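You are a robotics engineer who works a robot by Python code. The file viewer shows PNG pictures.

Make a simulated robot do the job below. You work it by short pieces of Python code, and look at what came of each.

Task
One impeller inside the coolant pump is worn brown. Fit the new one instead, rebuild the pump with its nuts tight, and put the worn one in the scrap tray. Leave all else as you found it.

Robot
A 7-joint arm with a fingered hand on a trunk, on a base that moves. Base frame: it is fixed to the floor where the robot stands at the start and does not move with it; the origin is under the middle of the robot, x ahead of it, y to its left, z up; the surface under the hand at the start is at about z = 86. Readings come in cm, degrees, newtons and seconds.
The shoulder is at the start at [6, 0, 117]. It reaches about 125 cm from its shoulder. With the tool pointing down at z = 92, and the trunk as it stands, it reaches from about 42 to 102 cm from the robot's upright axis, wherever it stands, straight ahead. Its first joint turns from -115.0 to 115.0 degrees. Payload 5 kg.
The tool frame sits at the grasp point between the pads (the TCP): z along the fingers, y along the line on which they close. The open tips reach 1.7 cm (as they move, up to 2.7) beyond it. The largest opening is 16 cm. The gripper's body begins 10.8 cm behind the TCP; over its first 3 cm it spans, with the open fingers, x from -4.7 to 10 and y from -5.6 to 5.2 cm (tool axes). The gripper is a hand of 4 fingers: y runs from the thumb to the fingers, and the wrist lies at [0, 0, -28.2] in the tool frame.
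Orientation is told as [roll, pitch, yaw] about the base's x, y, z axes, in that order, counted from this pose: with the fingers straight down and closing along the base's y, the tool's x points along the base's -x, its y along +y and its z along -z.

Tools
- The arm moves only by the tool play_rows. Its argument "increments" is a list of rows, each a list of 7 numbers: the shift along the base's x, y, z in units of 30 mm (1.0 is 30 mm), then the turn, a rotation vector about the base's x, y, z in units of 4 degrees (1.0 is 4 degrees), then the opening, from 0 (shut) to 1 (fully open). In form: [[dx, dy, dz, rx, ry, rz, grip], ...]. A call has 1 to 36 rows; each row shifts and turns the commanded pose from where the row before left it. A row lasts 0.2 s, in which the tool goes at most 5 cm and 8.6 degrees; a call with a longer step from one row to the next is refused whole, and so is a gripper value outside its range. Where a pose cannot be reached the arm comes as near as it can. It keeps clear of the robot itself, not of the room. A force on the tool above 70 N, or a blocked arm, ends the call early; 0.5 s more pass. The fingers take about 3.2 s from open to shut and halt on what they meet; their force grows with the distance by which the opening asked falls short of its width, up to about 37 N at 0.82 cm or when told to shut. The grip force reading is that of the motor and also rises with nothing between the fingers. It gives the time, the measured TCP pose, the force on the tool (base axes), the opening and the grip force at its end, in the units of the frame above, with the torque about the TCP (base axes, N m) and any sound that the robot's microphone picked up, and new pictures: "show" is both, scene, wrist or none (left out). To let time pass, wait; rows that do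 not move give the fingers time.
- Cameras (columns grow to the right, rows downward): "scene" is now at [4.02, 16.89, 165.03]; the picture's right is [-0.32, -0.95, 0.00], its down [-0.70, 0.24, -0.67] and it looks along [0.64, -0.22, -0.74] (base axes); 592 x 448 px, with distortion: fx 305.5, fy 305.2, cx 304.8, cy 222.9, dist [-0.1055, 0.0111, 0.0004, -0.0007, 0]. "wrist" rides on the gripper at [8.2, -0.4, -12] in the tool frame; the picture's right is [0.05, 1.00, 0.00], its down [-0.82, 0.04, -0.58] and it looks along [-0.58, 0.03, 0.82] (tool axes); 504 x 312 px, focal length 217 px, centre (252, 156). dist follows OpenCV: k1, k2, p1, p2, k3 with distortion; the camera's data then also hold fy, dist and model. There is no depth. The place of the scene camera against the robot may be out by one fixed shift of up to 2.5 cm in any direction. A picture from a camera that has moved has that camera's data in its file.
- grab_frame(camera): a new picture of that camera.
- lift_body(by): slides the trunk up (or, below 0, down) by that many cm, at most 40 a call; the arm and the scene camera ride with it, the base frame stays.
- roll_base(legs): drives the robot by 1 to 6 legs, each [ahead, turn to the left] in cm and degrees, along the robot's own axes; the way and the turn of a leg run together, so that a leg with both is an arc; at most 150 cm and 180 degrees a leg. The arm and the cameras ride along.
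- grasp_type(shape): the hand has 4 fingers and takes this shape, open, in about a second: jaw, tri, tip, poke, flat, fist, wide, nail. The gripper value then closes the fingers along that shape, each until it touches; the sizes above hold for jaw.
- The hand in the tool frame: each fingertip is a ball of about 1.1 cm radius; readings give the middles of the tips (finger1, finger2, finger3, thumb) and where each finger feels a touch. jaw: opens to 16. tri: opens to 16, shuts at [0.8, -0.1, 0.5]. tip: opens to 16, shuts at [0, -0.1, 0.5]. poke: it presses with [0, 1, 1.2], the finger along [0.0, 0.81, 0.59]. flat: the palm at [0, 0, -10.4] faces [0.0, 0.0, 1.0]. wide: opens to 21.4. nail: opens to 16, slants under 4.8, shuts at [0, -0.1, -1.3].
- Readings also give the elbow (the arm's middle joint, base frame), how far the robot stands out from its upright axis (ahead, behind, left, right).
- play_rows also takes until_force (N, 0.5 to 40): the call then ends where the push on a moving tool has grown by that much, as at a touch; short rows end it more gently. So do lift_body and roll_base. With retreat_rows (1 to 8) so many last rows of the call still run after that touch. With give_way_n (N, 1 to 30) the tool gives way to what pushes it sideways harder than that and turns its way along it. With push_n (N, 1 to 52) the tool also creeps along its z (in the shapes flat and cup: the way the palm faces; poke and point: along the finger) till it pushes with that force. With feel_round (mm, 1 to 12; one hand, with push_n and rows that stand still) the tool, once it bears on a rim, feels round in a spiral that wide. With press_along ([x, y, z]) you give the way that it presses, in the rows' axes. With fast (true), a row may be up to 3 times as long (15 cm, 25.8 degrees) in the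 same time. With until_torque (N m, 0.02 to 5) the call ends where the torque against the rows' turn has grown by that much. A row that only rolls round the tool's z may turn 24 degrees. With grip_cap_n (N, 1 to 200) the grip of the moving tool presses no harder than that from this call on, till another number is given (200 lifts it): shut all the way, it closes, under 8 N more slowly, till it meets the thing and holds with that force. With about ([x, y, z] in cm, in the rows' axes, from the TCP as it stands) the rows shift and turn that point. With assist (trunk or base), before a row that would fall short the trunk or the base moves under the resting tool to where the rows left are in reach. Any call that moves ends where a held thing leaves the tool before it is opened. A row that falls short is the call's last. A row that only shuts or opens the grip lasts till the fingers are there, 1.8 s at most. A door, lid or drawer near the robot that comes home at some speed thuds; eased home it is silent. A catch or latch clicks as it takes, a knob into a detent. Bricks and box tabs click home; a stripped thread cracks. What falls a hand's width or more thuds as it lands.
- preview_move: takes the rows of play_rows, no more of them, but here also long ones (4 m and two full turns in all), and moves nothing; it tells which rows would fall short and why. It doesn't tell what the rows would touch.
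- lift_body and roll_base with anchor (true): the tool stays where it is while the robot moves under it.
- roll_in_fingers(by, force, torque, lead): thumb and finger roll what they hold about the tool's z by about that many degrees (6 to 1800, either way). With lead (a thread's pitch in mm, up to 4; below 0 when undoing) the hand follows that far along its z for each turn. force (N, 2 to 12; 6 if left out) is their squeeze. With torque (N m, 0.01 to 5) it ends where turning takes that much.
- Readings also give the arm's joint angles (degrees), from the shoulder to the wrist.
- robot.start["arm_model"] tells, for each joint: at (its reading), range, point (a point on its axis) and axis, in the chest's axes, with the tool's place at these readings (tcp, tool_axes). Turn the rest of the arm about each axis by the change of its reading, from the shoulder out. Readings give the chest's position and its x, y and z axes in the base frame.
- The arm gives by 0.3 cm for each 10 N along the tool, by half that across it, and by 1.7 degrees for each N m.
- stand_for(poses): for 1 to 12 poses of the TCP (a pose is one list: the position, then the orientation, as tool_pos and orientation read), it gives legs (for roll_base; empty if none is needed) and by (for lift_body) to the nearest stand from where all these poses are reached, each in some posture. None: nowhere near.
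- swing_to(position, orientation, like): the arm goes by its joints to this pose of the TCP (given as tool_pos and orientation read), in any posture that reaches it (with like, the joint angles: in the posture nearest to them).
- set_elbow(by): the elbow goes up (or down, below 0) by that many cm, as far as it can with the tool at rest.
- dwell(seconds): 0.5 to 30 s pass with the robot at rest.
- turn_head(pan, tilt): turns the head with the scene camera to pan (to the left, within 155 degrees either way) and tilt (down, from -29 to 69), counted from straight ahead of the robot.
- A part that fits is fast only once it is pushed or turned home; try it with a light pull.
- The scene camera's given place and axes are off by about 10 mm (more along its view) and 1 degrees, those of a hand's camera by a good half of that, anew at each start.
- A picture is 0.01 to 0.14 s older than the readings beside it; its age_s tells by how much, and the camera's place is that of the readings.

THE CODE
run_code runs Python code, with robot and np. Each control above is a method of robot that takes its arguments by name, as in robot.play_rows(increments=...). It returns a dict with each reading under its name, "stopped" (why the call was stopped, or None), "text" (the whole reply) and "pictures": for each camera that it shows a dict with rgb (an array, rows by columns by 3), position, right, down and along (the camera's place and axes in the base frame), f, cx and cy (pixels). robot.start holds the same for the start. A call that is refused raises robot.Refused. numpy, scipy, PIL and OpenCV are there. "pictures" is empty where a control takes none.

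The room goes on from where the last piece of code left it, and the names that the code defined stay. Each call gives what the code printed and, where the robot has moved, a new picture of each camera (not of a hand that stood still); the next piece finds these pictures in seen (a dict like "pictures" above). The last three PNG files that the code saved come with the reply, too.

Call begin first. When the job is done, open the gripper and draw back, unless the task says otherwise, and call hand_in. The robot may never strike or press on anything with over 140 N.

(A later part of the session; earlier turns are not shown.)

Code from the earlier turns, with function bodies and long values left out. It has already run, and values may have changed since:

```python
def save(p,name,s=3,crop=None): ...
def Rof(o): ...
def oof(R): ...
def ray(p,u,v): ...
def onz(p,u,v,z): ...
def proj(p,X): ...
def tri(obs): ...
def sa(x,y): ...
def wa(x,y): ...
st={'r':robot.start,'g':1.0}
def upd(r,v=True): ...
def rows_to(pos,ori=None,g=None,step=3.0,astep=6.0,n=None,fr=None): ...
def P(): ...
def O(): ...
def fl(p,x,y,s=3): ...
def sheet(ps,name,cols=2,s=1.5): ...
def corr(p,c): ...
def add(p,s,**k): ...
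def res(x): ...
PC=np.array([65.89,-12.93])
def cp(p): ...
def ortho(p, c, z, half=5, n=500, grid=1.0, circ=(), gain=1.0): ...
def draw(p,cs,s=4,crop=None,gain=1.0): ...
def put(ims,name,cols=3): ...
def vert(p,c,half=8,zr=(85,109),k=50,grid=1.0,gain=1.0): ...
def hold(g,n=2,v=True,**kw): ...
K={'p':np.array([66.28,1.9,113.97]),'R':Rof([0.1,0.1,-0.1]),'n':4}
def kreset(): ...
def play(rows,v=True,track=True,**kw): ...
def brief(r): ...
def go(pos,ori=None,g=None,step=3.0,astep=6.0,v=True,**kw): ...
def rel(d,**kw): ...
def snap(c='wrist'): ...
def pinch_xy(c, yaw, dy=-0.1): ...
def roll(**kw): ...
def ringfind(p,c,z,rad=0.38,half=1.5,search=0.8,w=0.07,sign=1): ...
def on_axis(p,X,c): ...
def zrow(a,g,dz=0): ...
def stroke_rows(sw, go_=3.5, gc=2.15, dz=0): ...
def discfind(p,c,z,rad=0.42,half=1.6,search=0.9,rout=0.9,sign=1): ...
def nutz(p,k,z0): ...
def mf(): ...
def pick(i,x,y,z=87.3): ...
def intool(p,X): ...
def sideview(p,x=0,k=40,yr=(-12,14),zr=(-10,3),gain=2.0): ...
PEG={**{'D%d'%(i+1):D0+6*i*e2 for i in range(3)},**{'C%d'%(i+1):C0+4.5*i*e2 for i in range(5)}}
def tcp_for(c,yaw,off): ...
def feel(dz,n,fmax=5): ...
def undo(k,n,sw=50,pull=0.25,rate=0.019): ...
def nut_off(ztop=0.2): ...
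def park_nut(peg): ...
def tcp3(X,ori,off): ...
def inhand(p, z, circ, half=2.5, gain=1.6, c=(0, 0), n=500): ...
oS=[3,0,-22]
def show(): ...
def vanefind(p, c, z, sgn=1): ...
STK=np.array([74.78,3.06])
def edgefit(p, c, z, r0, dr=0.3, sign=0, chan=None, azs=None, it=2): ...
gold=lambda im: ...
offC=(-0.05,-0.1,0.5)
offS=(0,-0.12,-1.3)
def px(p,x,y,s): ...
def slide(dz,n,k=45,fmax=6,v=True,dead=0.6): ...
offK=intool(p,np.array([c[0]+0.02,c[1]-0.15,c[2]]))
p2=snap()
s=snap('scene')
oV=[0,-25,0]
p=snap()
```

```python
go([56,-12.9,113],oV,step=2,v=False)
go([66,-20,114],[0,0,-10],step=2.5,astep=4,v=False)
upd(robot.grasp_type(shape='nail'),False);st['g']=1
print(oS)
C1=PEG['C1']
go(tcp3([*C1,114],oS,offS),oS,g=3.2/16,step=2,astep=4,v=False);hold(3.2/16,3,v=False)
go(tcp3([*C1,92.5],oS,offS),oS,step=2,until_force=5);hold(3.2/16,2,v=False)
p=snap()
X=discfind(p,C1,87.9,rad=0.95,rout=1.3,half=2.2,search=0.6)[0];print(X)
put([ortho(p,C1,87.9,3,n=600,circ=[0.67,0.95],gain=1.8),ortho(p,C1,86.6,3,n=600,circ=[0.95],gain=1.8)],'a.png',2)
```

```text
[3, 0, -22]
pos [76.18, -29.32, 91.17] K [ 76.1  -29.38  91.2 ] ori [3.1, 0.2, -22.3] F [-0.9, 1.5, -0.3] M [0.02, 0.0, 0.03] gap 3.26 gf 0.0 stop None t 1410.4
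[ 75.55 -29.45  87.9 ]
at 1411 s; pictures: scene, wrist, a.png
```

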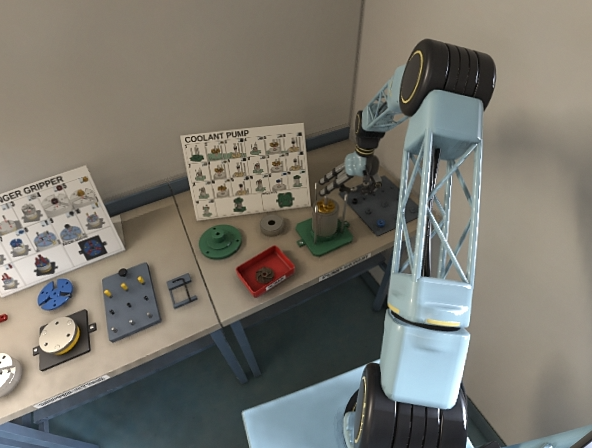

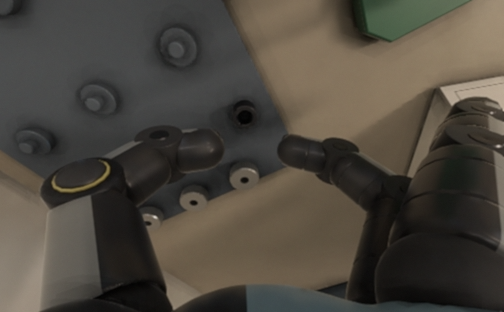

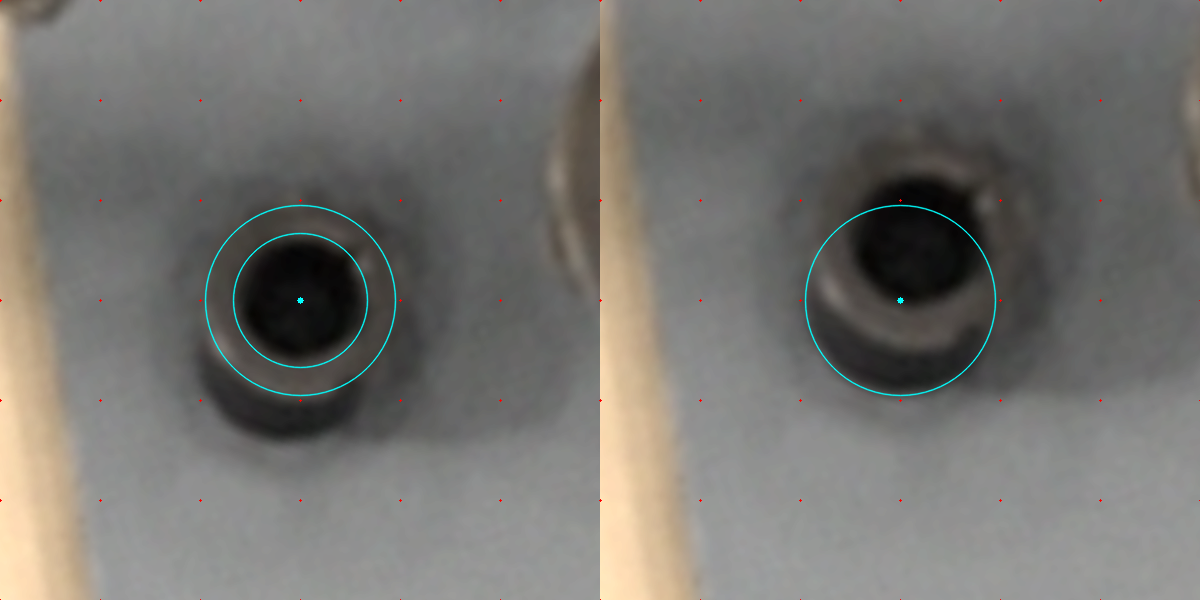

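```python
go(tcp3([*C1,88.5],oS,(-0.05,-0.15,-1.3)),oS,g=3.0/16,step=0.7,until_force=4);hold(3.0/16,2,v=False)
feel(-0.15,7,fmax=1.8)
p=snap();print(intool(p,np.r_[C1,87.9]))
put([inhand(p,-(87.9-p['t'][2]),[0.67,0.95],half=3,c=(0,-0.12),gain=1.9),ortho(p,C1,87.9,3,circ=[0.67,0.95],gain=1.9)],'a.png',2)
```

```text
pos [76.12, -29.36, 87.23] K [ 76.06 -29.35  87.21] ori [3.1, 0.1, -22.2] F [0.3, -0.8, -0.5] M [0.01, -0.02, 0.01] gap 3.03 gf 0.1 stop None t 1412.8
87.06 [76.1, -29.37, 87.14] [-0.25 -0.22  0.  ] gap 3.03 0.0 None 
86.91 [76.12, -29.2, 86.92] [-0.06 -0.18  0.06] gap 3.03 0.1 None 
86.76 [76.0, -29.21, 86.86] [0.19 0.1  0.05] gap 3.03 0.1 None 
86.61 [76.07, -29.33, 86.75] [-0.23 -0.27  0.29] gap 3.03 0.0 None 
86.46 [76.07, -29.32, 86.63] [-0.25 -0.22  0.74] gap 3.04 0.0 [None, None, None, [0.01, -2.89, -0.11]] 
86.31 [76.08, -29.28, 86.54] [-0.91 -0.53  4.12] gap 3.01 0.0 [None, None, None, [0.0, -2.79, -0.19]] 
[-0.02 -0.21 -1.39]
at 1419 s; pictures: scene, wrist, a.png
```

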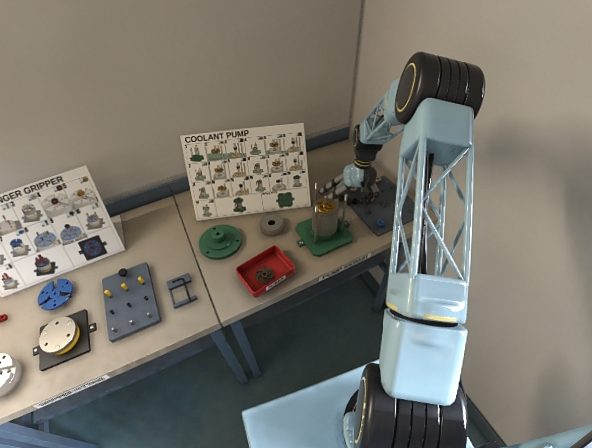

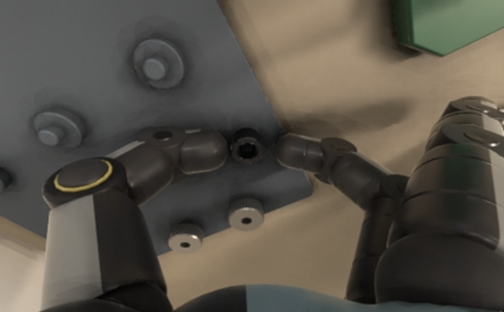

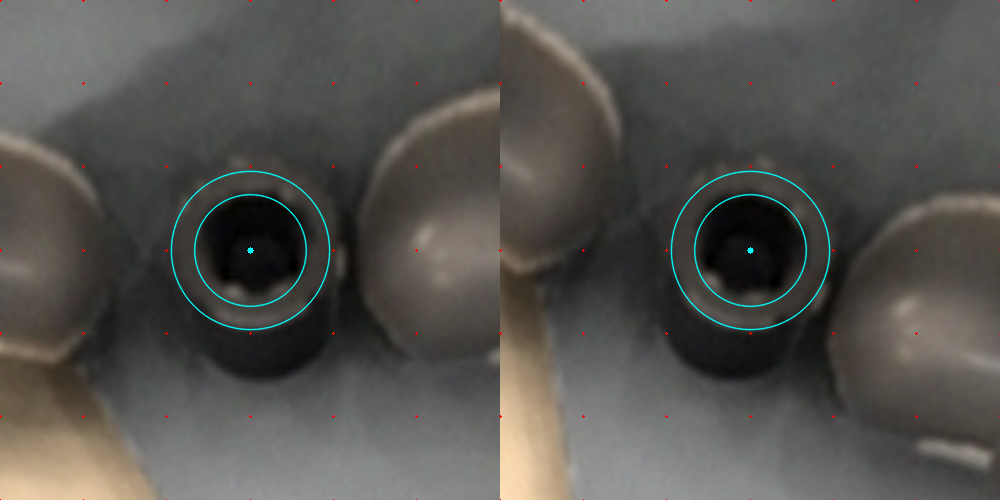

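```python
rel(np.array([0,0,0.17])-0.08*K['R'][:,1],v=False,track=False)
hold(0.9/16,3,grip_cap_n=9);show()
r=rel([0,0,0.6],step=0.3);show()
r=rel([0,0,3.0],step=0.8);show()
p=snap()
put([inhand(p,-1.3,[0.67,0.95],half=3,c=(0,-0.15),gain=1.9),inhand(p,0,[0.67,0.95],half=3,c=(0,-0.2),gain=1.9)],'a.png',2)
```

```text
pos [76.09, -29.3, 86.55] K [ 76.03 -29.42  86.48] ori [3.1, 0.0, -22.3] F [-0.6, -0.5, 0.9] M [-0.02, 0.0, 0.01] gap 1.51 gf 8.5 stop None t 1421.4
    {'mean force': [-0.24, -0.09, 0.65], 'touch': [None, [-0.05, 0.91, -1.19], None, [0.1, -1.13, -1.41]]}
  z 86.55 K 86.48 F [-0.24 -0.09  0.65] gap 1.51 gf 8.5 [0.01, 1.71, -1.26] [0.02, -2.13, -1.55] T [None, [-0.05, 0.91, -1.19], None, [0.1, -1.13, -1.41]] 
pos [76.0, -29.34, 87.11] K [ 76.03 -29.41  87.08] ori [3.1, 0.1, -22.2] F [0.4, 0.0, 0.7] M [0.02, -0.02, 0.0] gap 1.5 gf 8.9 stop None t 1422.3
    {'touch': [None, [-0.14, 0.86, -1.21], None, [0.15, -1.11, -1.42]]}
  z 87.11 K 87.08 F [0.4 0.  0.7] gap 1.5 gf 8.9 [0.01, 1.71, -1.26] [0.02, -2.13, -1.55] T [None, [-0.14, 0.86, -1.21], None, [0.15, -1.11, -1.42]] 
pos [75.97, -29.22, 90.2] K [ 76.02 -29.38  90.1 ] ori [3.1, 0.1, -22.2] F [0.2, 0.0, -0.8] M [0.01, 0.0, -0.02] gap 1.5 gf 8.5 stop None t 1423.6
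    {'touch': [None, [-0.06, 0.89, -1.24], None, [0.08, -1.11, -1.34]]}
  z 90.2 K 90.1 F [ 0.2  0.  -0.8] gap 1.5 gf 8.5 [0.01, 1.71, -1.26] [0.02, -2.13, -1.55] T [None, [-0.06, 0.89, -1.24], None, [0.08, -1.11, -1.34]]
at 1424 s; pictures: scene, wrist, a.png
```

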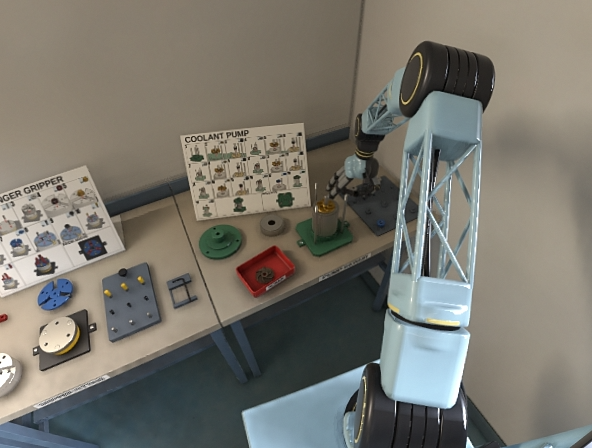

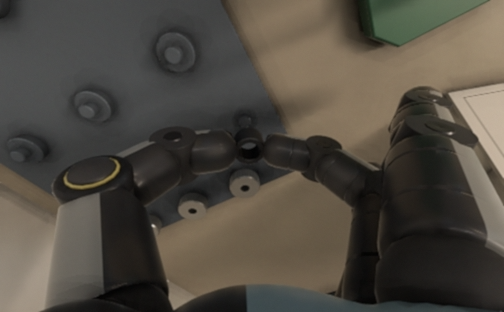

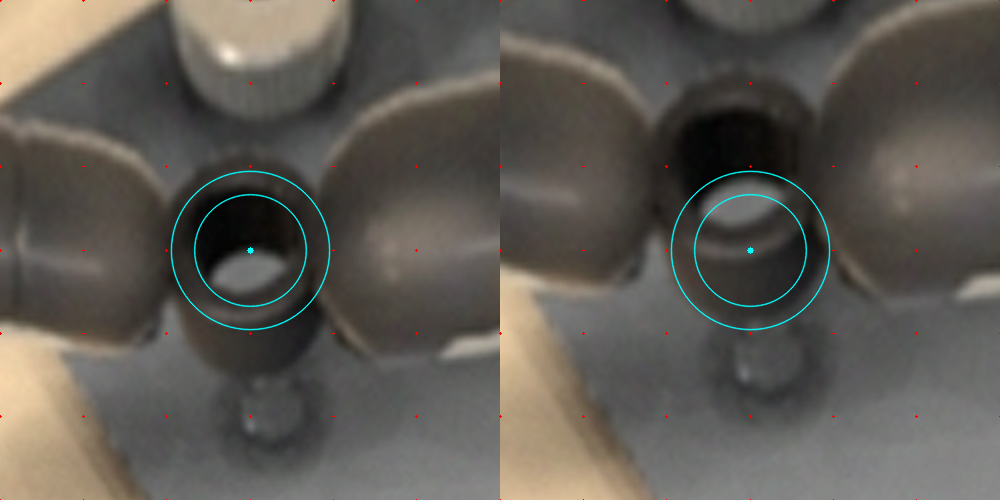

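```python
rel([0,0,19],step=2.5,v=False)
oS5=[1,0,8.45]
offb=(-0.04,-0.11,-0.2)
go(tcp3([*PC,109],oS5,offb),oS5,step=2.0,astep=4,v=False)
go(tcp3([*PC,104.7],oS5,offb),oS5,step=1.0,until_force=5);hold(st['g'],3,v=False);show()
p=snap()
ims=[inhand(p,-1.5,[0.67,0.95],half=2,c=(-0.04,-0.08),n=450),inhand(p,-0.2,[0.67,0.95],half=2,c=offb[:2],n=450)]
go(tcp3([*PC,103.98],oS5,offb),oS5,step=0.4,until_force=4);hold(st['g'],3,v=False);show()
p=snap()
print(intool(p,np.r_[PC,103.65]))
ims+=[inhand(p,-0.2,[0.67,0.95],half=2,c=offb[:2],n=450),ortho(p,PC,103.65,2,circ=[0.6],gain=1.5,n=450)]
put(ims,'a.png',4)
```

```text
pos [65.83, -12.76, 104.69] K [ 65.83 -12.81 104.53] ori [1.1, -0.3, 8.6] F [-1.2, -0.8, 0.2] M [0.02, 0.01, 0.02] gap 1.46 gf 9.2 stop None t 1430.3
    {'touch': [None, [-0.16, 0.74, -1.25], None, [0.16, -1.09, -1.47]]}
  z 104.7 K 104.53 F [-0.17 -0.32 -0.29] gap 1.46 gf 8.5 [-0.05, 1.58, -1.27] [-0.01, -2.26, -1.45] T [None, [-0.14, 0.87, -1.2], None, [0.11, -1.19, -1.36]] 
pos [65.96, -12.63, 103.87] K [ 65.85 -12.79 103.8 ] ori [1.1, -0.2, 8.6] F [-0.1, -0.2, 0.0] M [0.02, 0.0, -0.02] gap 1.47 gf 9.0 stop None t 1431.8
    {'touch': [None, [-0.04, 0.9, -1.22], None, [0.13, -1.08, -1.42]]}
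  z 103.9 K 103.8 F [ 0.07  0.02 -0.15] gap 1.47 gf 8.8 [-0.05, 1.58, -1.27] [0.05, -2.14, -1.46] T [None, [-0.06, 0.91, -1.09], None, [0.12, -1.12, -1.42]] 
[ 0.06 -0.24  0.24]
at 1432 s; pictures: scene, wrist, a.png
```

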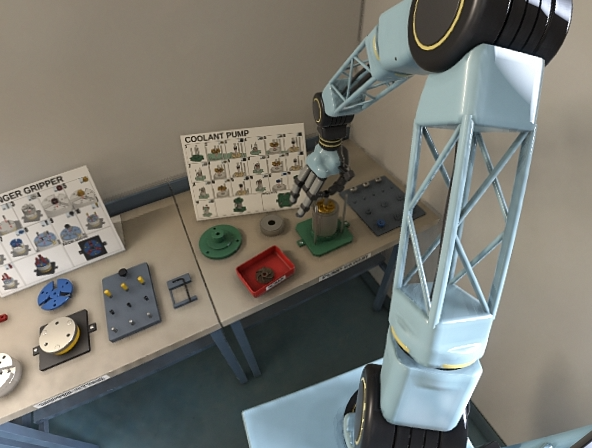

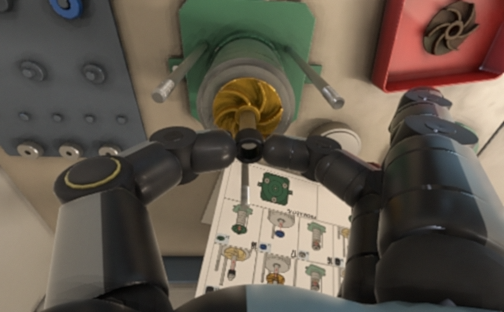

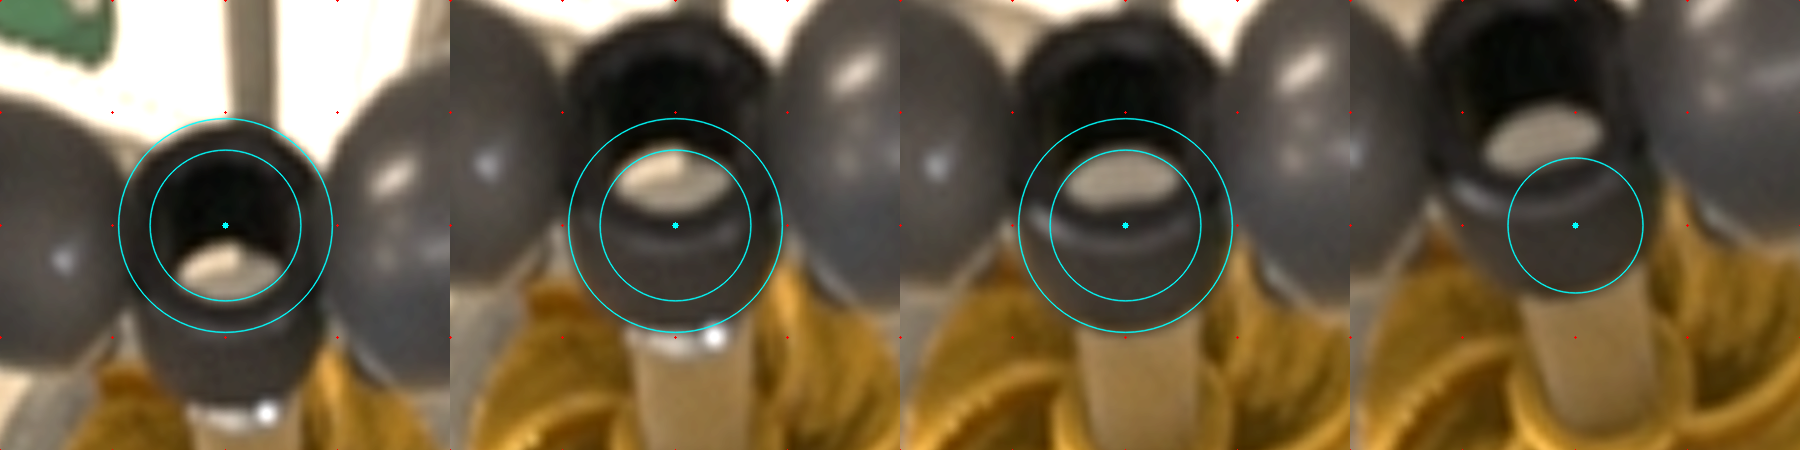

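```python
rel(K['R']@np.array([0.06,-0.12,0.2]),v=False,track=False);hold(st['g'],3,v=False);show()
p=snap();print(intool(p,np.r_[PC,103.65]))
ims=[inhand(p,-0.2,[0.67,0.95],half=2,c=offb[:2],n=450)]
ok=slide(-0.15,2,fmax=3)
p=snap();ims+=[inhand(p,-0.2,[0.67,0.95],half=2,c=offb[:2],n=450)]
if ok: ok=slide(-0.15,4,fmax=3)
p=snap();ims+=[inhand(p,-0.2,[0.67,0.95],half=2,c=offb[:2],n=450)]
put(ims,'a.png',3)
```

```text
z 103.69 K 103.59 F [-0.06 -0.08 -0.16] gap 1.47 gf 9.1 [-0.05, 1.58, -1.27] [0.05, -2.14, -1.46] T [None, [-0.08, 0.86, -1.23], None, [0.2, -1.1, -1.41]] 
[-0.11  0.01  0.01]
[ 65.81 -12.92 103.44] 103.57 [0.48 0.24 0.78] 1.46 9.2 [None, [-0.09, 1.0, -1.13], None, [0.07, -1.07, -1.43]] 
[ 65.81 -12.92 103.29] 103.37 [0.15 1.1  0.54] 1.46 9.0 [None, [-0.09, 0.88, -1.21], None, [0.12, -1.07, -1.38]] 
[ 65.81 -12.89 103.14] 103.14 [0.17 0.61 0.  ] 1.46 9.7 [None, [-0.18, 0.87, -1.25], None, [0.09, -1.09, -1.38]] 
[ 65.81 -12.88 102.99] 102.94 [ 0.05  0.78 -0.19] 1.4 9.0 [None, [-0.02, 0.87, -1.15], None, [0.04, -1.08, -1.44]] 
[ 65.81 -12.86 102.84] 102.84 [-0.09  0.24 -0.33] 1.39 9.4 [None, [-0.16, 0.83, -1.21], None, [0.12, -1.03, -1.39]] 
[ 65.81 -12.86 102.69] 102.73 [-0.13  1.42  0.25] 1.39 8.5 [None, [-0.26, 0.9, -1.2], None, [0.1, -1.09, -1.37]]
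at 1439 s; pictures: scene, wrist, a.png
```

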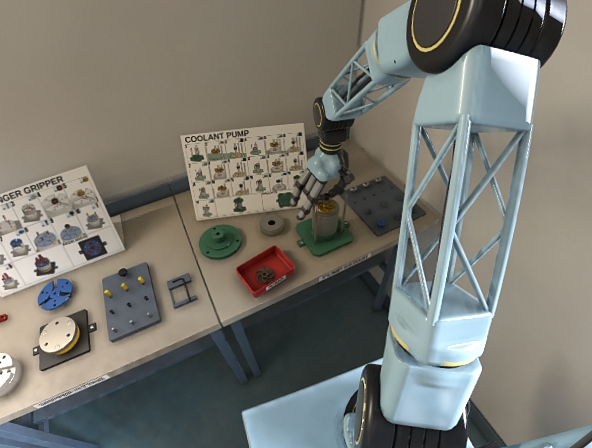

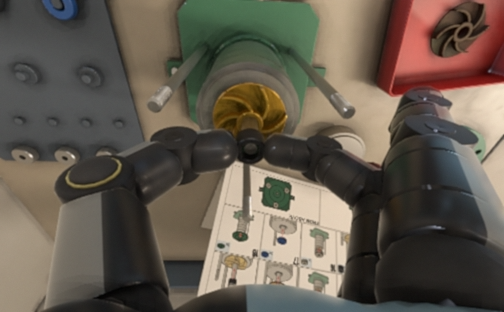

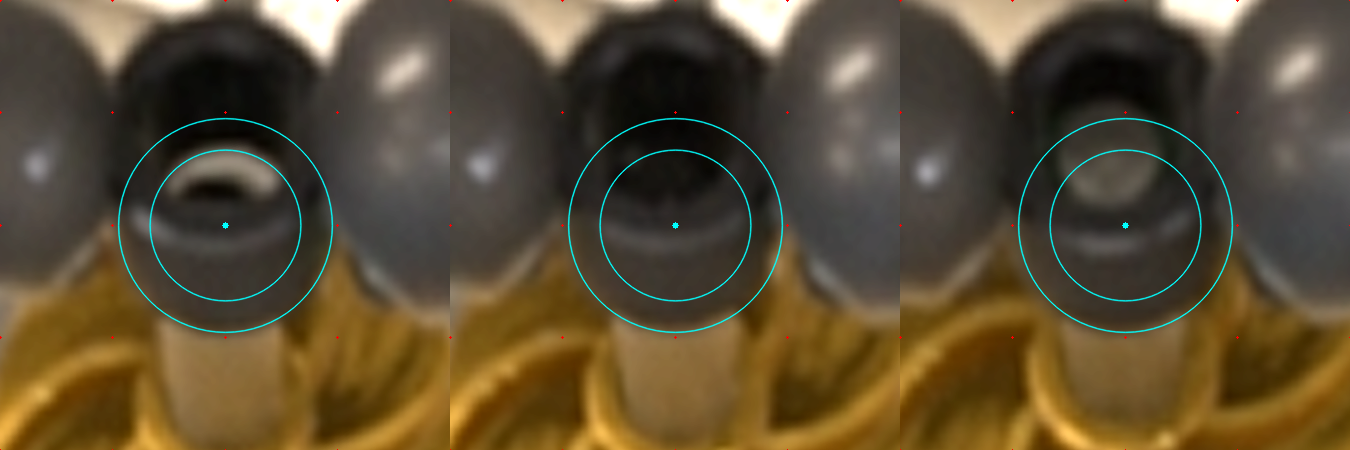

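```python
ok=slide(-0.45,4,fmax=3)
if ok: feel(-0.15,7,fmax=2.5)
p=snap()
put([inhand(p,-1.5,[0.67,0.95],half=3,c=(-0.05,-0.1)),vert(p,PC,5,(95,105))],'a.png',2)
```

```text
[ 65.81 -12.83 102.24] 102.25 [ 0.38  1.26 -0.18] 1.39 9.5 [None, [-0.22, 0.91, -1.12], None, [0.07, -1.1, -1.42]] 
[ 65.81 -12.8  101.79] 101.89 [0.25 0.55 0.06] 1.39 9.0 [None, [-0.11, 0.9, -1.14], None, [0.04, -1.12, -1.47]] 
[ 65.81 -12.8  101.34] 101.34 [-0.16  0.57 -0.03] 1.39 8.9 [None, [-0.07, 0.95, -1.11], None, [0.03, -1.17, -1.42]] 
[ 65.81 -12.8  100.89] 101.04 [-0.23  0.18 -0.05] 1.42 9.2 [None, [-0.07, 0.87, -1.17], None, [0.09, -1.13, -1.44]] 
100.74 [65.82, -12.97, 100.81] [ 1.15 -0.49  0.39] gap 1.42 9.7 [None, [-0.12, 0.92, -1.18], None, [0.12, -1.02, -1.32]] 
100.59 [65.76, -12.83, 100.54] [ 0.57 -0.23 -0.34] gap 1.42 9.3 [None, [-0.12, 0.84, -1.11], None, [0.06, -1.14, -1.39]] 
100.44 [65.75, -12.79, 100.48] [-0.04 -0.34  0.4 ] gap 1.44 9.2 [None, [-0.08, 0.93, -1.21], None, [0.15, -1.15, -1.39]] 
100.29 [65.83, -12.92, 100.33] [0.08 0.15 1.09] gap 1.5 8.8 [None, [-0.07, 0.97, -1.22], None, [0.09, -1.09, -1.42]] 
100.14 [65.83, -12.96, 100.27] [0.05 0.43 4.13] gap 1.54 9.5 [None, [-0.11, 0.78, -1.32], None, [0.11, -1.18, -1.24]]
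at 1447 s; pictures: scene, wrist, a.png
```

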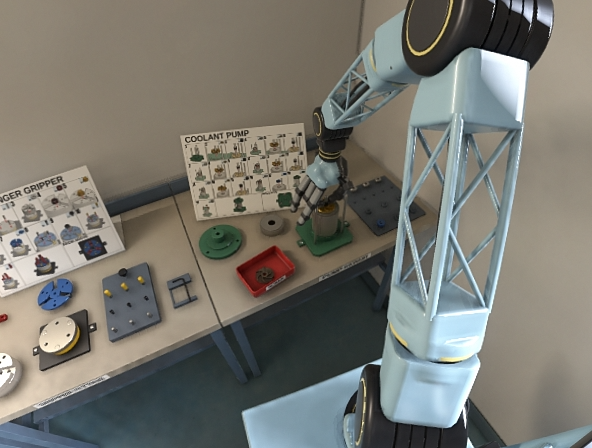

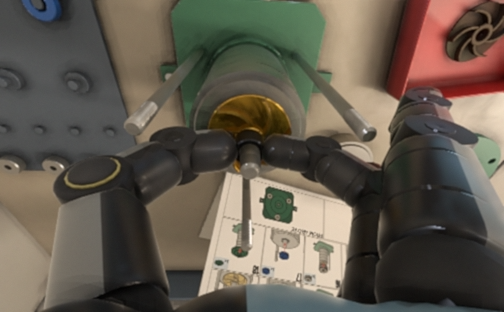

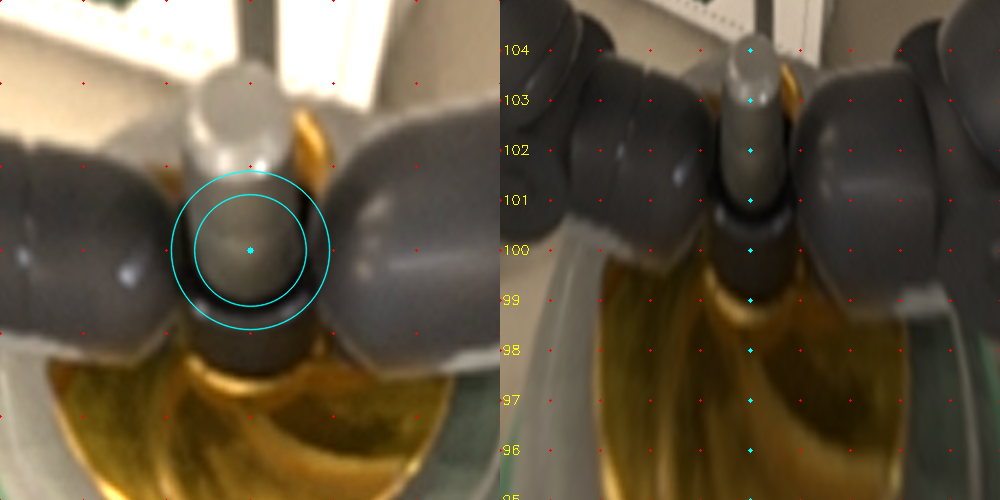

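```python
rel([0,0,0.25],v=False,track=False)
hold(3.0/16,3);show()
rel([0,0,3],step=0.8,until_force=5)
p=snap();a=vert(p,PC,6,(94,106),gain=1.3)
rel([0,0,10],step=2,v=False)
upd(robot.grasp_type(shape='tip'),False);st['g']=1
o5=[0,0,38]
go(tcp3([*STK,113],o5,offC),o5,step=2.5,astep=4,v=False)
go(tcp3([*STK,94],o5,offC),o5,g=10.4/16,step=1.5,until_force=5);hold(10.4/16,3,v=False)
p=snap()
print(edgefit(p,STK,88.4,4.2),edgefit(p,STK,88.75,1.27),edgefit(p,STK,88.75,3.8))
put([a,ortho(p,STK,88.7,6,n=600,circ=[1.27,3.8,4.2],gain=1.3)],'a.png',2)
```

```text
pos [65.82, -12.79, 100.4] K [ 65.81 -12.8  100.39] ori [1.1, -0.3, 8.6] F [-0.6, 0.3, 0.5] M [0.0, -0.03, -0.04] gap 3.09 gf 0.1 stop None t 1449.9
    {'mean force': [-0.02, 0.18, 0.18]}
  z 100.4 K 100.39 F [-0.02  0.18  0.18] gap 3.09 gf 0.1 [0.02, 2.6, -1.21] [0.06, -2.74, -1.37] T None 
pos [65.78, -12.81, 103.36] K [ 65.81 -12.8  103.39] ori [1.1, -0.3, 8.6] F [0.0, 0.3, 0.0] M [0.0, 0.02, 0.01] gap 3.09 gf 0.0 stop None t 1451.6
pos [74.86, 2.95, 94.46] K [74.71  3.08 94.49] ori [0.0, 0.2, 37.9] F [0.7, -1.4, 0.1] M [-0.02, -0.02, 0.05] gap 10.23 gf 0.0 stop None t 1464.5
(array([74.85,  3.04, 88.4 ]), np.float64(4.22), 0.026) (array([74.81,  3.02, 88.75]), np.float64(1.23), 0.02) (array([74.82,  3.02, 88.75]), np.float64(3.688), 0.012)
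at 1465 s; pictures: scene, wrist, a.png
```

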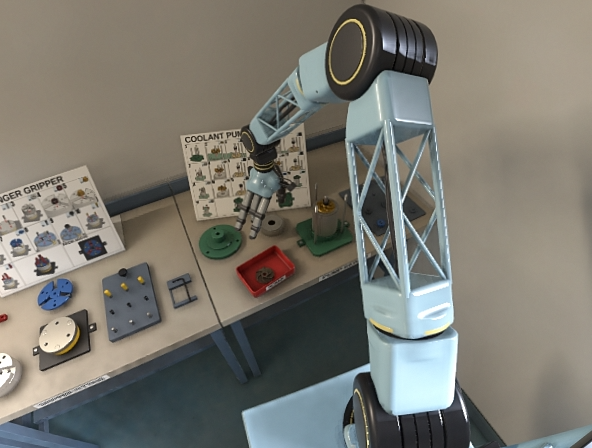

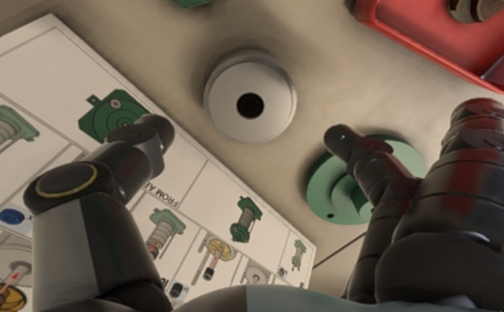

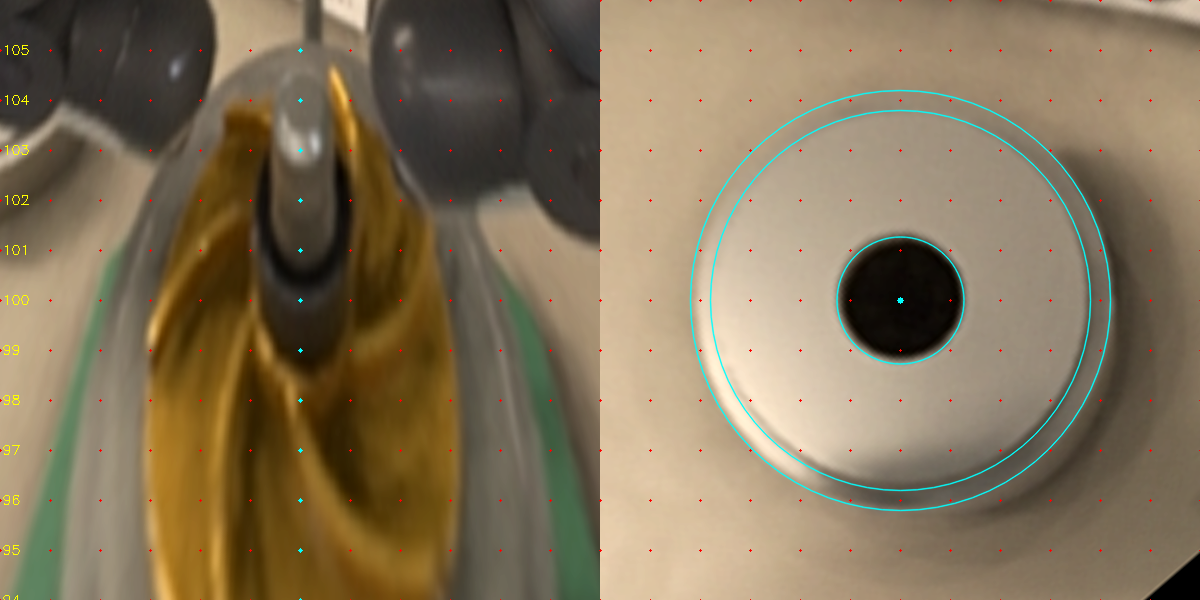

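```python
S5=np.array([74.80,3.04])
go(tcp3([*S5,89.0],o5,offC),o5,step=0.8,until_force=4,v=False)
go(tcp3([*S5,87.65],o5,offC),o5,step=0.4,until_force=3);hold(10.4/16,2,v=False);show()
p=snap();e=edgefit(p,S5,88.75,1.27);print(e,intool(p,e[0]))
d=e[0][:2]-(p['t']+p['R']@np.array(offC))[:2];print(d)
if np.linalg.norm(d)<0.4 and abs(mf()[2])<1:
    rel([*(0.7*d),0],v=False,track=False)
    hold(7.3/16,4,grip_cap_n=20);show();z5=P()[2]
    rel([0,0,0.8],step=0.2,v=False);hold(st['g'],2,v=False);show()
    rel([0,0,3],step=0.6,v=False);hold(st['g'],2,v=False);show()
    p=snap();c=p['t']+p['R']@np.array(offC)
    e1=edgefit(p,c,c[2]+1.1,1.25);e2=edgefit(p,c,c[2]+0.75,4.2);print(e1,e2,intool(p,e1[0]),intool(p,e2[0]))
    put([ortho(p,c,c[2]+1.1,6,n=600,circ=[1.25,3.7],gain=1.3)],'a.png',1)
```

```text
pos [74.71, 2.99, 88.2] K [74.7   3.07 88.16] ori [0.0, 0.2, 37.9] F [0.1, 0.6, 0.4] M [0.02, 0.01, 0.01] gap 10.23 gf 0.0 stop None t 1468.9
  z 88.2 K 88.16 F [ 0.12  0.39 -0.06] gap 10.23 gf 0.1 [-0.04, 6.2, 0.61] [-0.03, -6.61, 0.44] T None 
(array([74.84,  3.01, 88.75]), np.float64(1.26), 0.011) [-0.14 -0.1  -0.57]
[0.07 0.06]
pos [74.74, 2.97, 88.22] K [74.75  3.11 88.16] ori [0.0, 0.2, 37.9] F [0.9, 0.0, -0.3] M [0.03, 0.01, 0.03] gap 7.72 gf 18.2 stop None t 1471.6
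    {'mean force': [0.11, -0.29, 0.01], 'touch': [None, [-0.14, 3.81, 0.57], None, [-0.1, -4.57, 0.24]]}
  z 88.22 K 88.16 F [ 0.11 -0.29  0.01] gap 7.72 gf 18.2 [0.01, 4.57, 0.65] [0.04, -5.49, 0.41] T [None, [-0.14, 3.81, 0.57], None, [-0.1, -4.57, 0.24]] 
  z 89.14 K 88.96 F [-0.24  0.08 -2.68] gap 7.72 gf 17.9 [0.01, 4.57, 0.65] [0.04, -5.49, 0.41] T [None, [-0.1, 3.77, 0.59], None, [-0.09, -4.58, 0.39]] 
  z 92.03 K 91.97 F [ 0.06  0.16 -3.1 ] gap 7.72 gf 18.3 [0.01, 4.57, 0.65] [0.04, -5.49, 0.41] T [None, [-0.12, 3.74, 0.55], None, [-0.06, -4.58, 0.37]] 
(array([74.93,  2.78, 92.61]), np.float64(1.213), 0.022) (array([75.06,  2.86, 92.26]), np.float64(4.182), 0.015) [-0.01 -0.28 -0.6 ] [-0.17 -0.29 -0.25]
at 1476 s; pictures: scene, wrist, a.png
```

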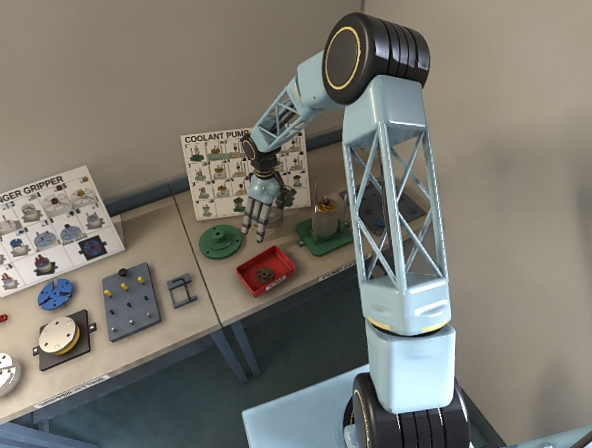

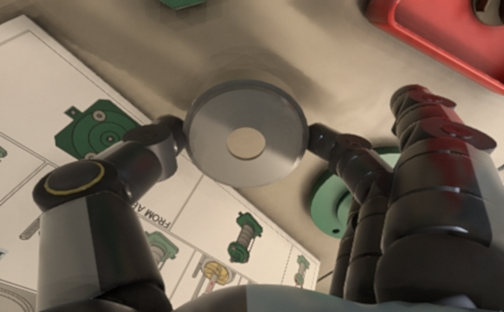

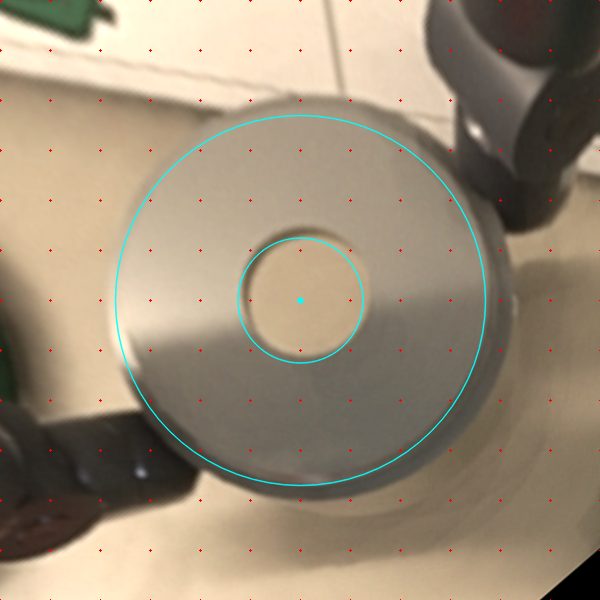

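```python
off5=(-0.14,-0.28,-0.58);o5p=[0,0,8.45]
rel([0,0,18],step=1.5,v=False)
go(tcp3([*PC,110.5],o5p,off5),o5p,step=1.2,astep=2.5,v=False)
go(tcp3([*PC,107.5],o5p,off5),o5p,step=0.8,until_force=4,v=False)
go(tcp3([*PC,103.7],o5p,off5),o5p,step=0.5,until_force=3);hold(st['g'],3,v=False);show()
p=snap();c=p['t']+p['R']@np.array(off5)
e2=edgefit(p,c,c[2]-0.35,4.2);print(c,e2,intool(p,e2[0]),discfind(p,PC,103.65,sign=-1)[0])
put([ortho(p,PC,c[2],6,n=600,circ=[1.25,3.7],gain=1.3),ortho(p,PC,103.65,2,n=600,circ=[0.42,1.25],gain=1.3)],'a.png',2)
```

```text
pos [65.67, -12.82, 103.13] K [ 65.7  -12.7  103.12] ori [0.2, -0.1, 8.9] F [0.2, 0.4, -2.1] M [0.04, 0.02, -0.03] gap 7.71 gf 17.9 stop None t 1485.7
    {'touch': [None, [-0.1, 3.78, 0.57], None, [-0.16, -4.62, 0.28]]}
  z 103.15 K 103.12 F [ 0.16  0.07 -3.15] gap 7.71 gf 17.2 [0.01, 4.57, 0.65] [0.04, -5.49, 0.41] T [None, [-0.06, 3.8, 0.58], None, [-0.1, -4.58, 0.28]] 
[ 65.83 -13.04 103.75] (array([ 65.89, -13.04, 103.4 ]), np.float64(4.187), 0.029) [-0.2  -0.29 -0.23] [ 65.74 -12.84 103.65]
at 1486 s; pictures: scene, wrist, a.png
```

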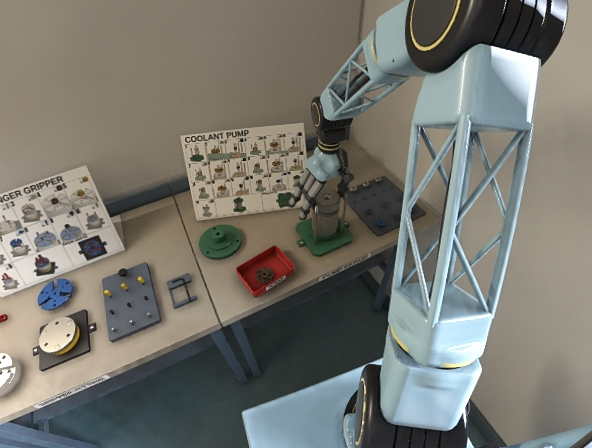

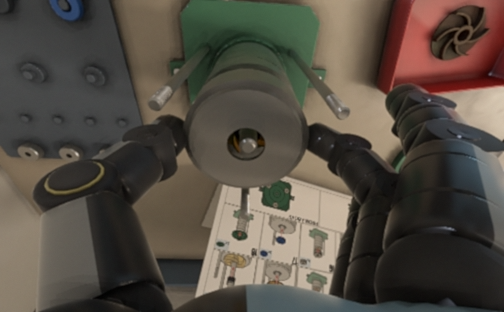

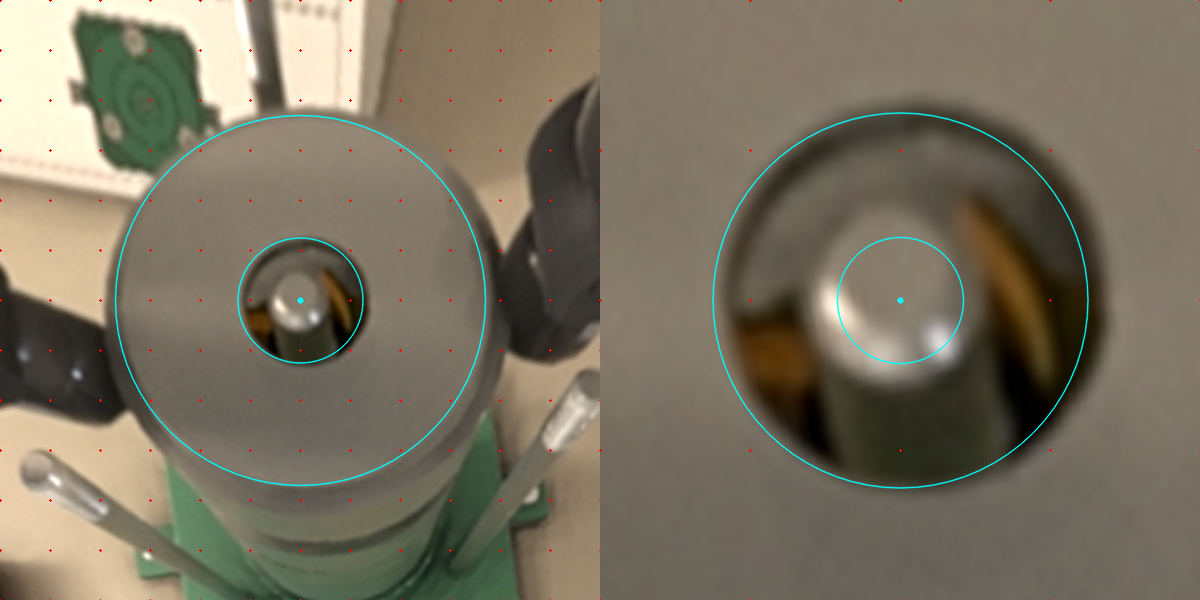

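```python
rel([0.1,0.08,0],v=False,track=False);hold(st['g'],2,v=False)
slide(-0.4,3,fmax=8)
p=snap();c=p['t']+p['R']@np.array(off5)
a=ortho(p,PC,c[2],2.5,n=600,circ=[0.6,1.25],gain=1.3)
for i in range(14):
    slide(-0.12,1,fmax=8)
    if mf()[2]>1.5: break
p=snap()
put([a,ortho(p,PC,101.8,2.5,n=600,circ=[0.95,1.25],gain=1.3),ortho(p,PC,101.4,6,n=600,circ=[4.2],gain=1.3)],'a.png',3)
```

```text
[ 65.8  -12.62 102.72] 102.82 [ 0.01 -0.1  -2.83] 7.71 17.4 [None, [-0.09, 3.76, 0.53], None, [-0.11, -4.58, 0.31]] 
[ 65.8  -12.62 102.32] 102.4 [ 0.37 -0.01 -2.58] 7.71 17.6 [None, [-0.09, 3.83, 0.65], None, [-0.08, -4.55, 0.32]] 
[ 65.8  -12.62 101.92] 102.03 [ 0.06 -0.28 -3.13] 7.71 17.3 [None, [-0.19, 3.8, 0.63], None, [-0.12, -4.61, 0.26]] 
[ 65.8  -12.62 101.8 ] 101.95 [ 0.21  0.04 -3.06] 7.71 17.5 [None, [-0.11, 3.83, 0.58], None, [-0.08, -4.56, 0.23]] 
[ 65.8  -12.62 101.68] 101.82 [-0.27 -0.01 -2.87] 7.71 17.7 [None, [-0.13, 3.85, 0.6], None, [-0.1, -4.6, 0.24]] 
[ 65.8  -12.62 101.56] 101.41 [-0.17  0.03 -3.17] 7.71 18.1 [None, [-0.06, 3.85, 0.58], None, [-0.13, -4.63, 0.28]] 
[ 65.8  -12.62 101.44] 101.56 [ 0.29  0.22 -3.15] 7.71 18.2 [None, [-0.14, 3.82, 0.62], None, [-0.05, -4.61, 0.25]] 
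[ 65.8  -12.62 101.32] 101.38 [-0.13 -0.16 -2.51] 7.71 17.9 [None, [-0.06, 3.75, 0.61], None, [-0.06, -4.59, 0.31]] 
[ 65.8  -12.62 101.2 ] 101.35 [ 1.33 -0.54  1.71] 7.7 17.6 [None, [-0.15, 3.78, 0.53], None, [-0.08, -4.63, 0.24]]
at 1496 s; pictures: scene, wrist, a.png
```

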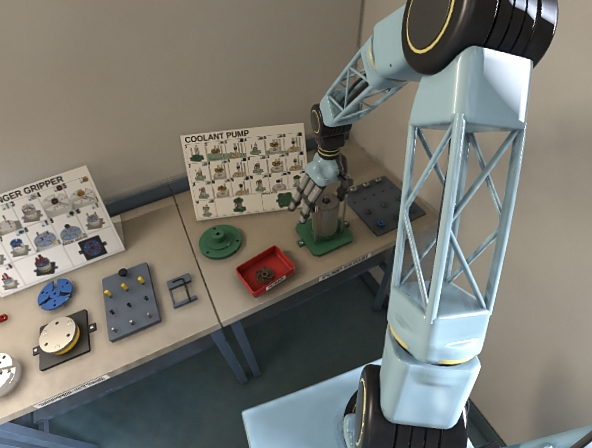

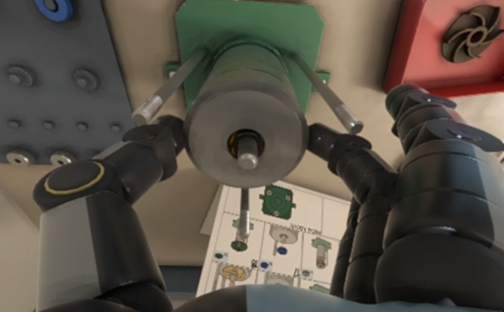

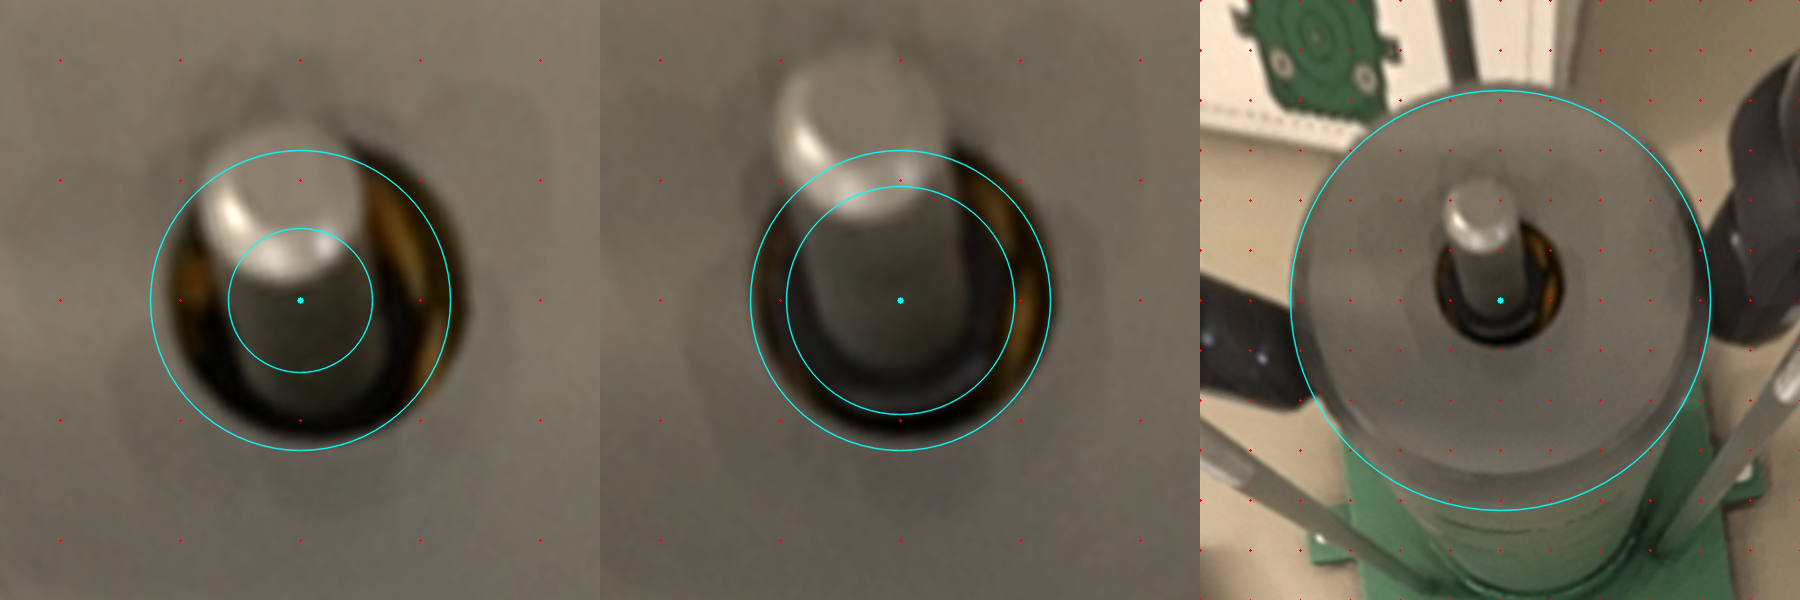

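```python
slide(-0.05,2,fmax=8)
rel([0,0,0.12],v=False,track=False)
hold(10.4/16,4);show();kreset()
p=snap();a=ortho(p,PC,101.4,6,n=600,circ=[4.2],gain=1.3)
rel([0,0,4],step=0.8,until_force=5,v=False)
rel([0,0,8],step=1.5,v=False)
go([56,-12.9,113],oV,step=2,astep=4,v=False)
go([54,-12.9,102],oV,step=1.5,until_force=5)
p=snap()
put([vert(p,PC,8,(86,106),k=45,gain=1.4)],'b.png',1);put([a],'a.png',1)
```

```text
[ 65.83 -12.62 101.15] 101.34 [ 0.56 -0.3   3.21] 7.7 17.1 [None, [-0.13, 3.8, 0.53], None, [-0.18, -4.61, 0.25]] 
[ 65.83 -12.62 101.1 ] 101.34 [ 0.4  -0.18  3.42] 7.71 17.9 [None, [-0.19, 3.85, 0.68], None, [-0.09, -4.59, 0.31]] 
pos [65.72, -12.75, 101.37] K [ 65.83 -12.62 101.22] ori [0.2, -0.1, 8.9] F [0.1, -0.2, 0.2] M [-0.02, 0.02, 0.03] gap 10.38 gf 0.0 stop None t 1501.0
    {'mean force': [0.17, -0.11, -0.24]}
  z 101.37 K 101.22 F [ 0.17 -0.11 -0.24] gap 10.38 gf 0.0 [-0.04, 6.19, 0.61] [-0.03, -6.44, 0.41] T None 
pos [54.02, -12.99, 102.02] K [ 54.   -12.92 102.  ] ori [0.0, -24.8, -0.5] F [-0.4, 0.2, -0.2] M [0.02, -0.02, -0.04] gap 10.38 gf 0.0 stop None t 1511.5
at 1512 s; pictures: scene, wrist, b.png, a.png
```

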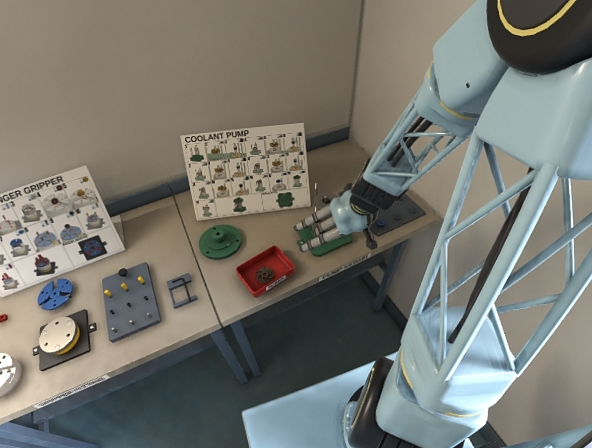

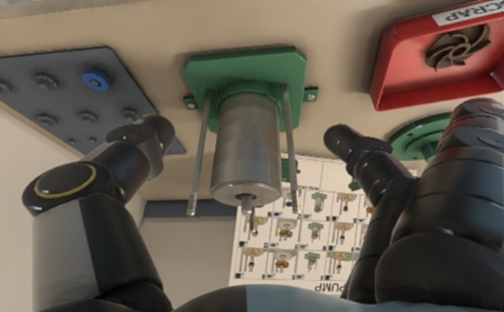

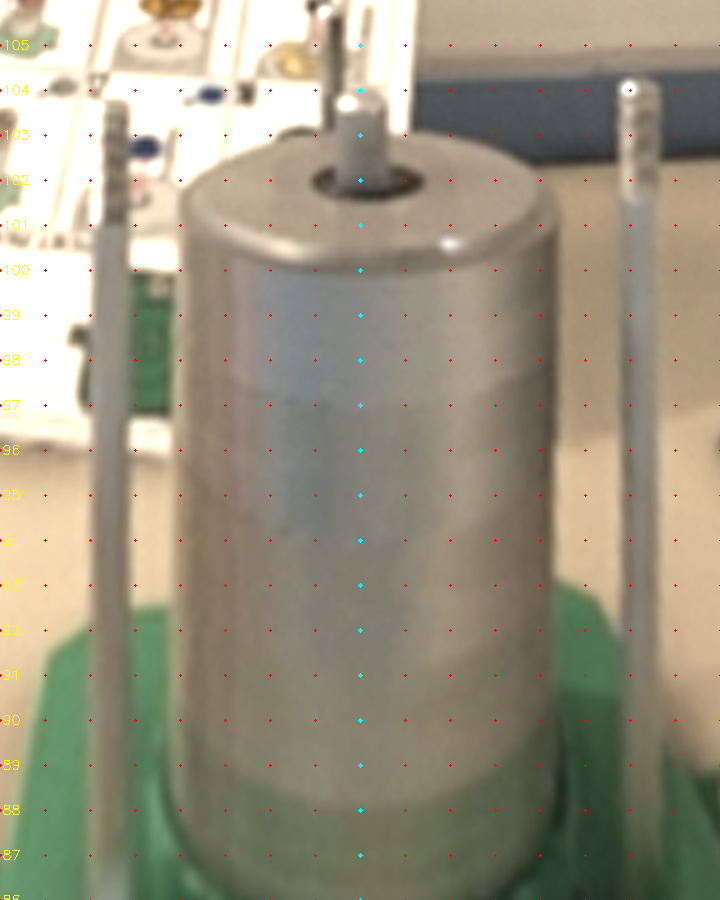

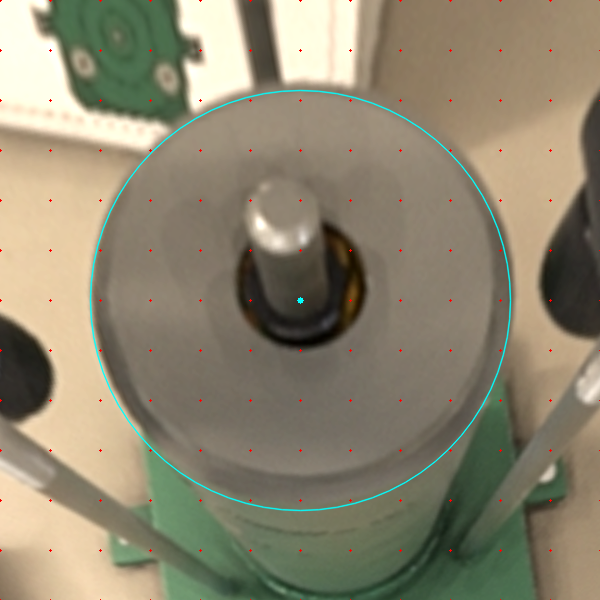

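```python
pside5=p
go([56,-14,113],oV,step=2,v=False)
oV2=[0,-25,70]
tgt=np.r_[PC-12.5*np.array([np.cos(np.radians(70)),np.sin(np.radians(70))]),113]
print(robot.preview_move(increments=rows_to(tgt,oV2,None,30,30,fr=(K['p'],oof(K['R'])))) ['text'][:300])
go(tgt,oV2,step=2,astep=4,v=False)
go([*tgt[:2],102],oV2,step=1.5,until_force=5)
p=snap();pside5b=p
put([vert(p,PC,8,(90,106),k=60,gain=1.4)],'b.png',1)
```

```text
every row is in reach
fingertips at the last pose, as now bent (base frame): [[48.7, -23.5, 113.0], [55.9, -22.3, 112.4], [51.0, -18.4, 115.3], [67.8, -26.7, 112.5]]
pos [61.56, -24.63, 101.81] K [ 61.61 -24.67 101.97] ori [0.0, -24.8, 70.0] F [0.8, -0.1, 0.8] M [-0.05, -0.02, 0.03] gap 10.38 gf 0.0 stop None t 1522.4
at 1522 s; pictures: scene, wrist, b.png
```

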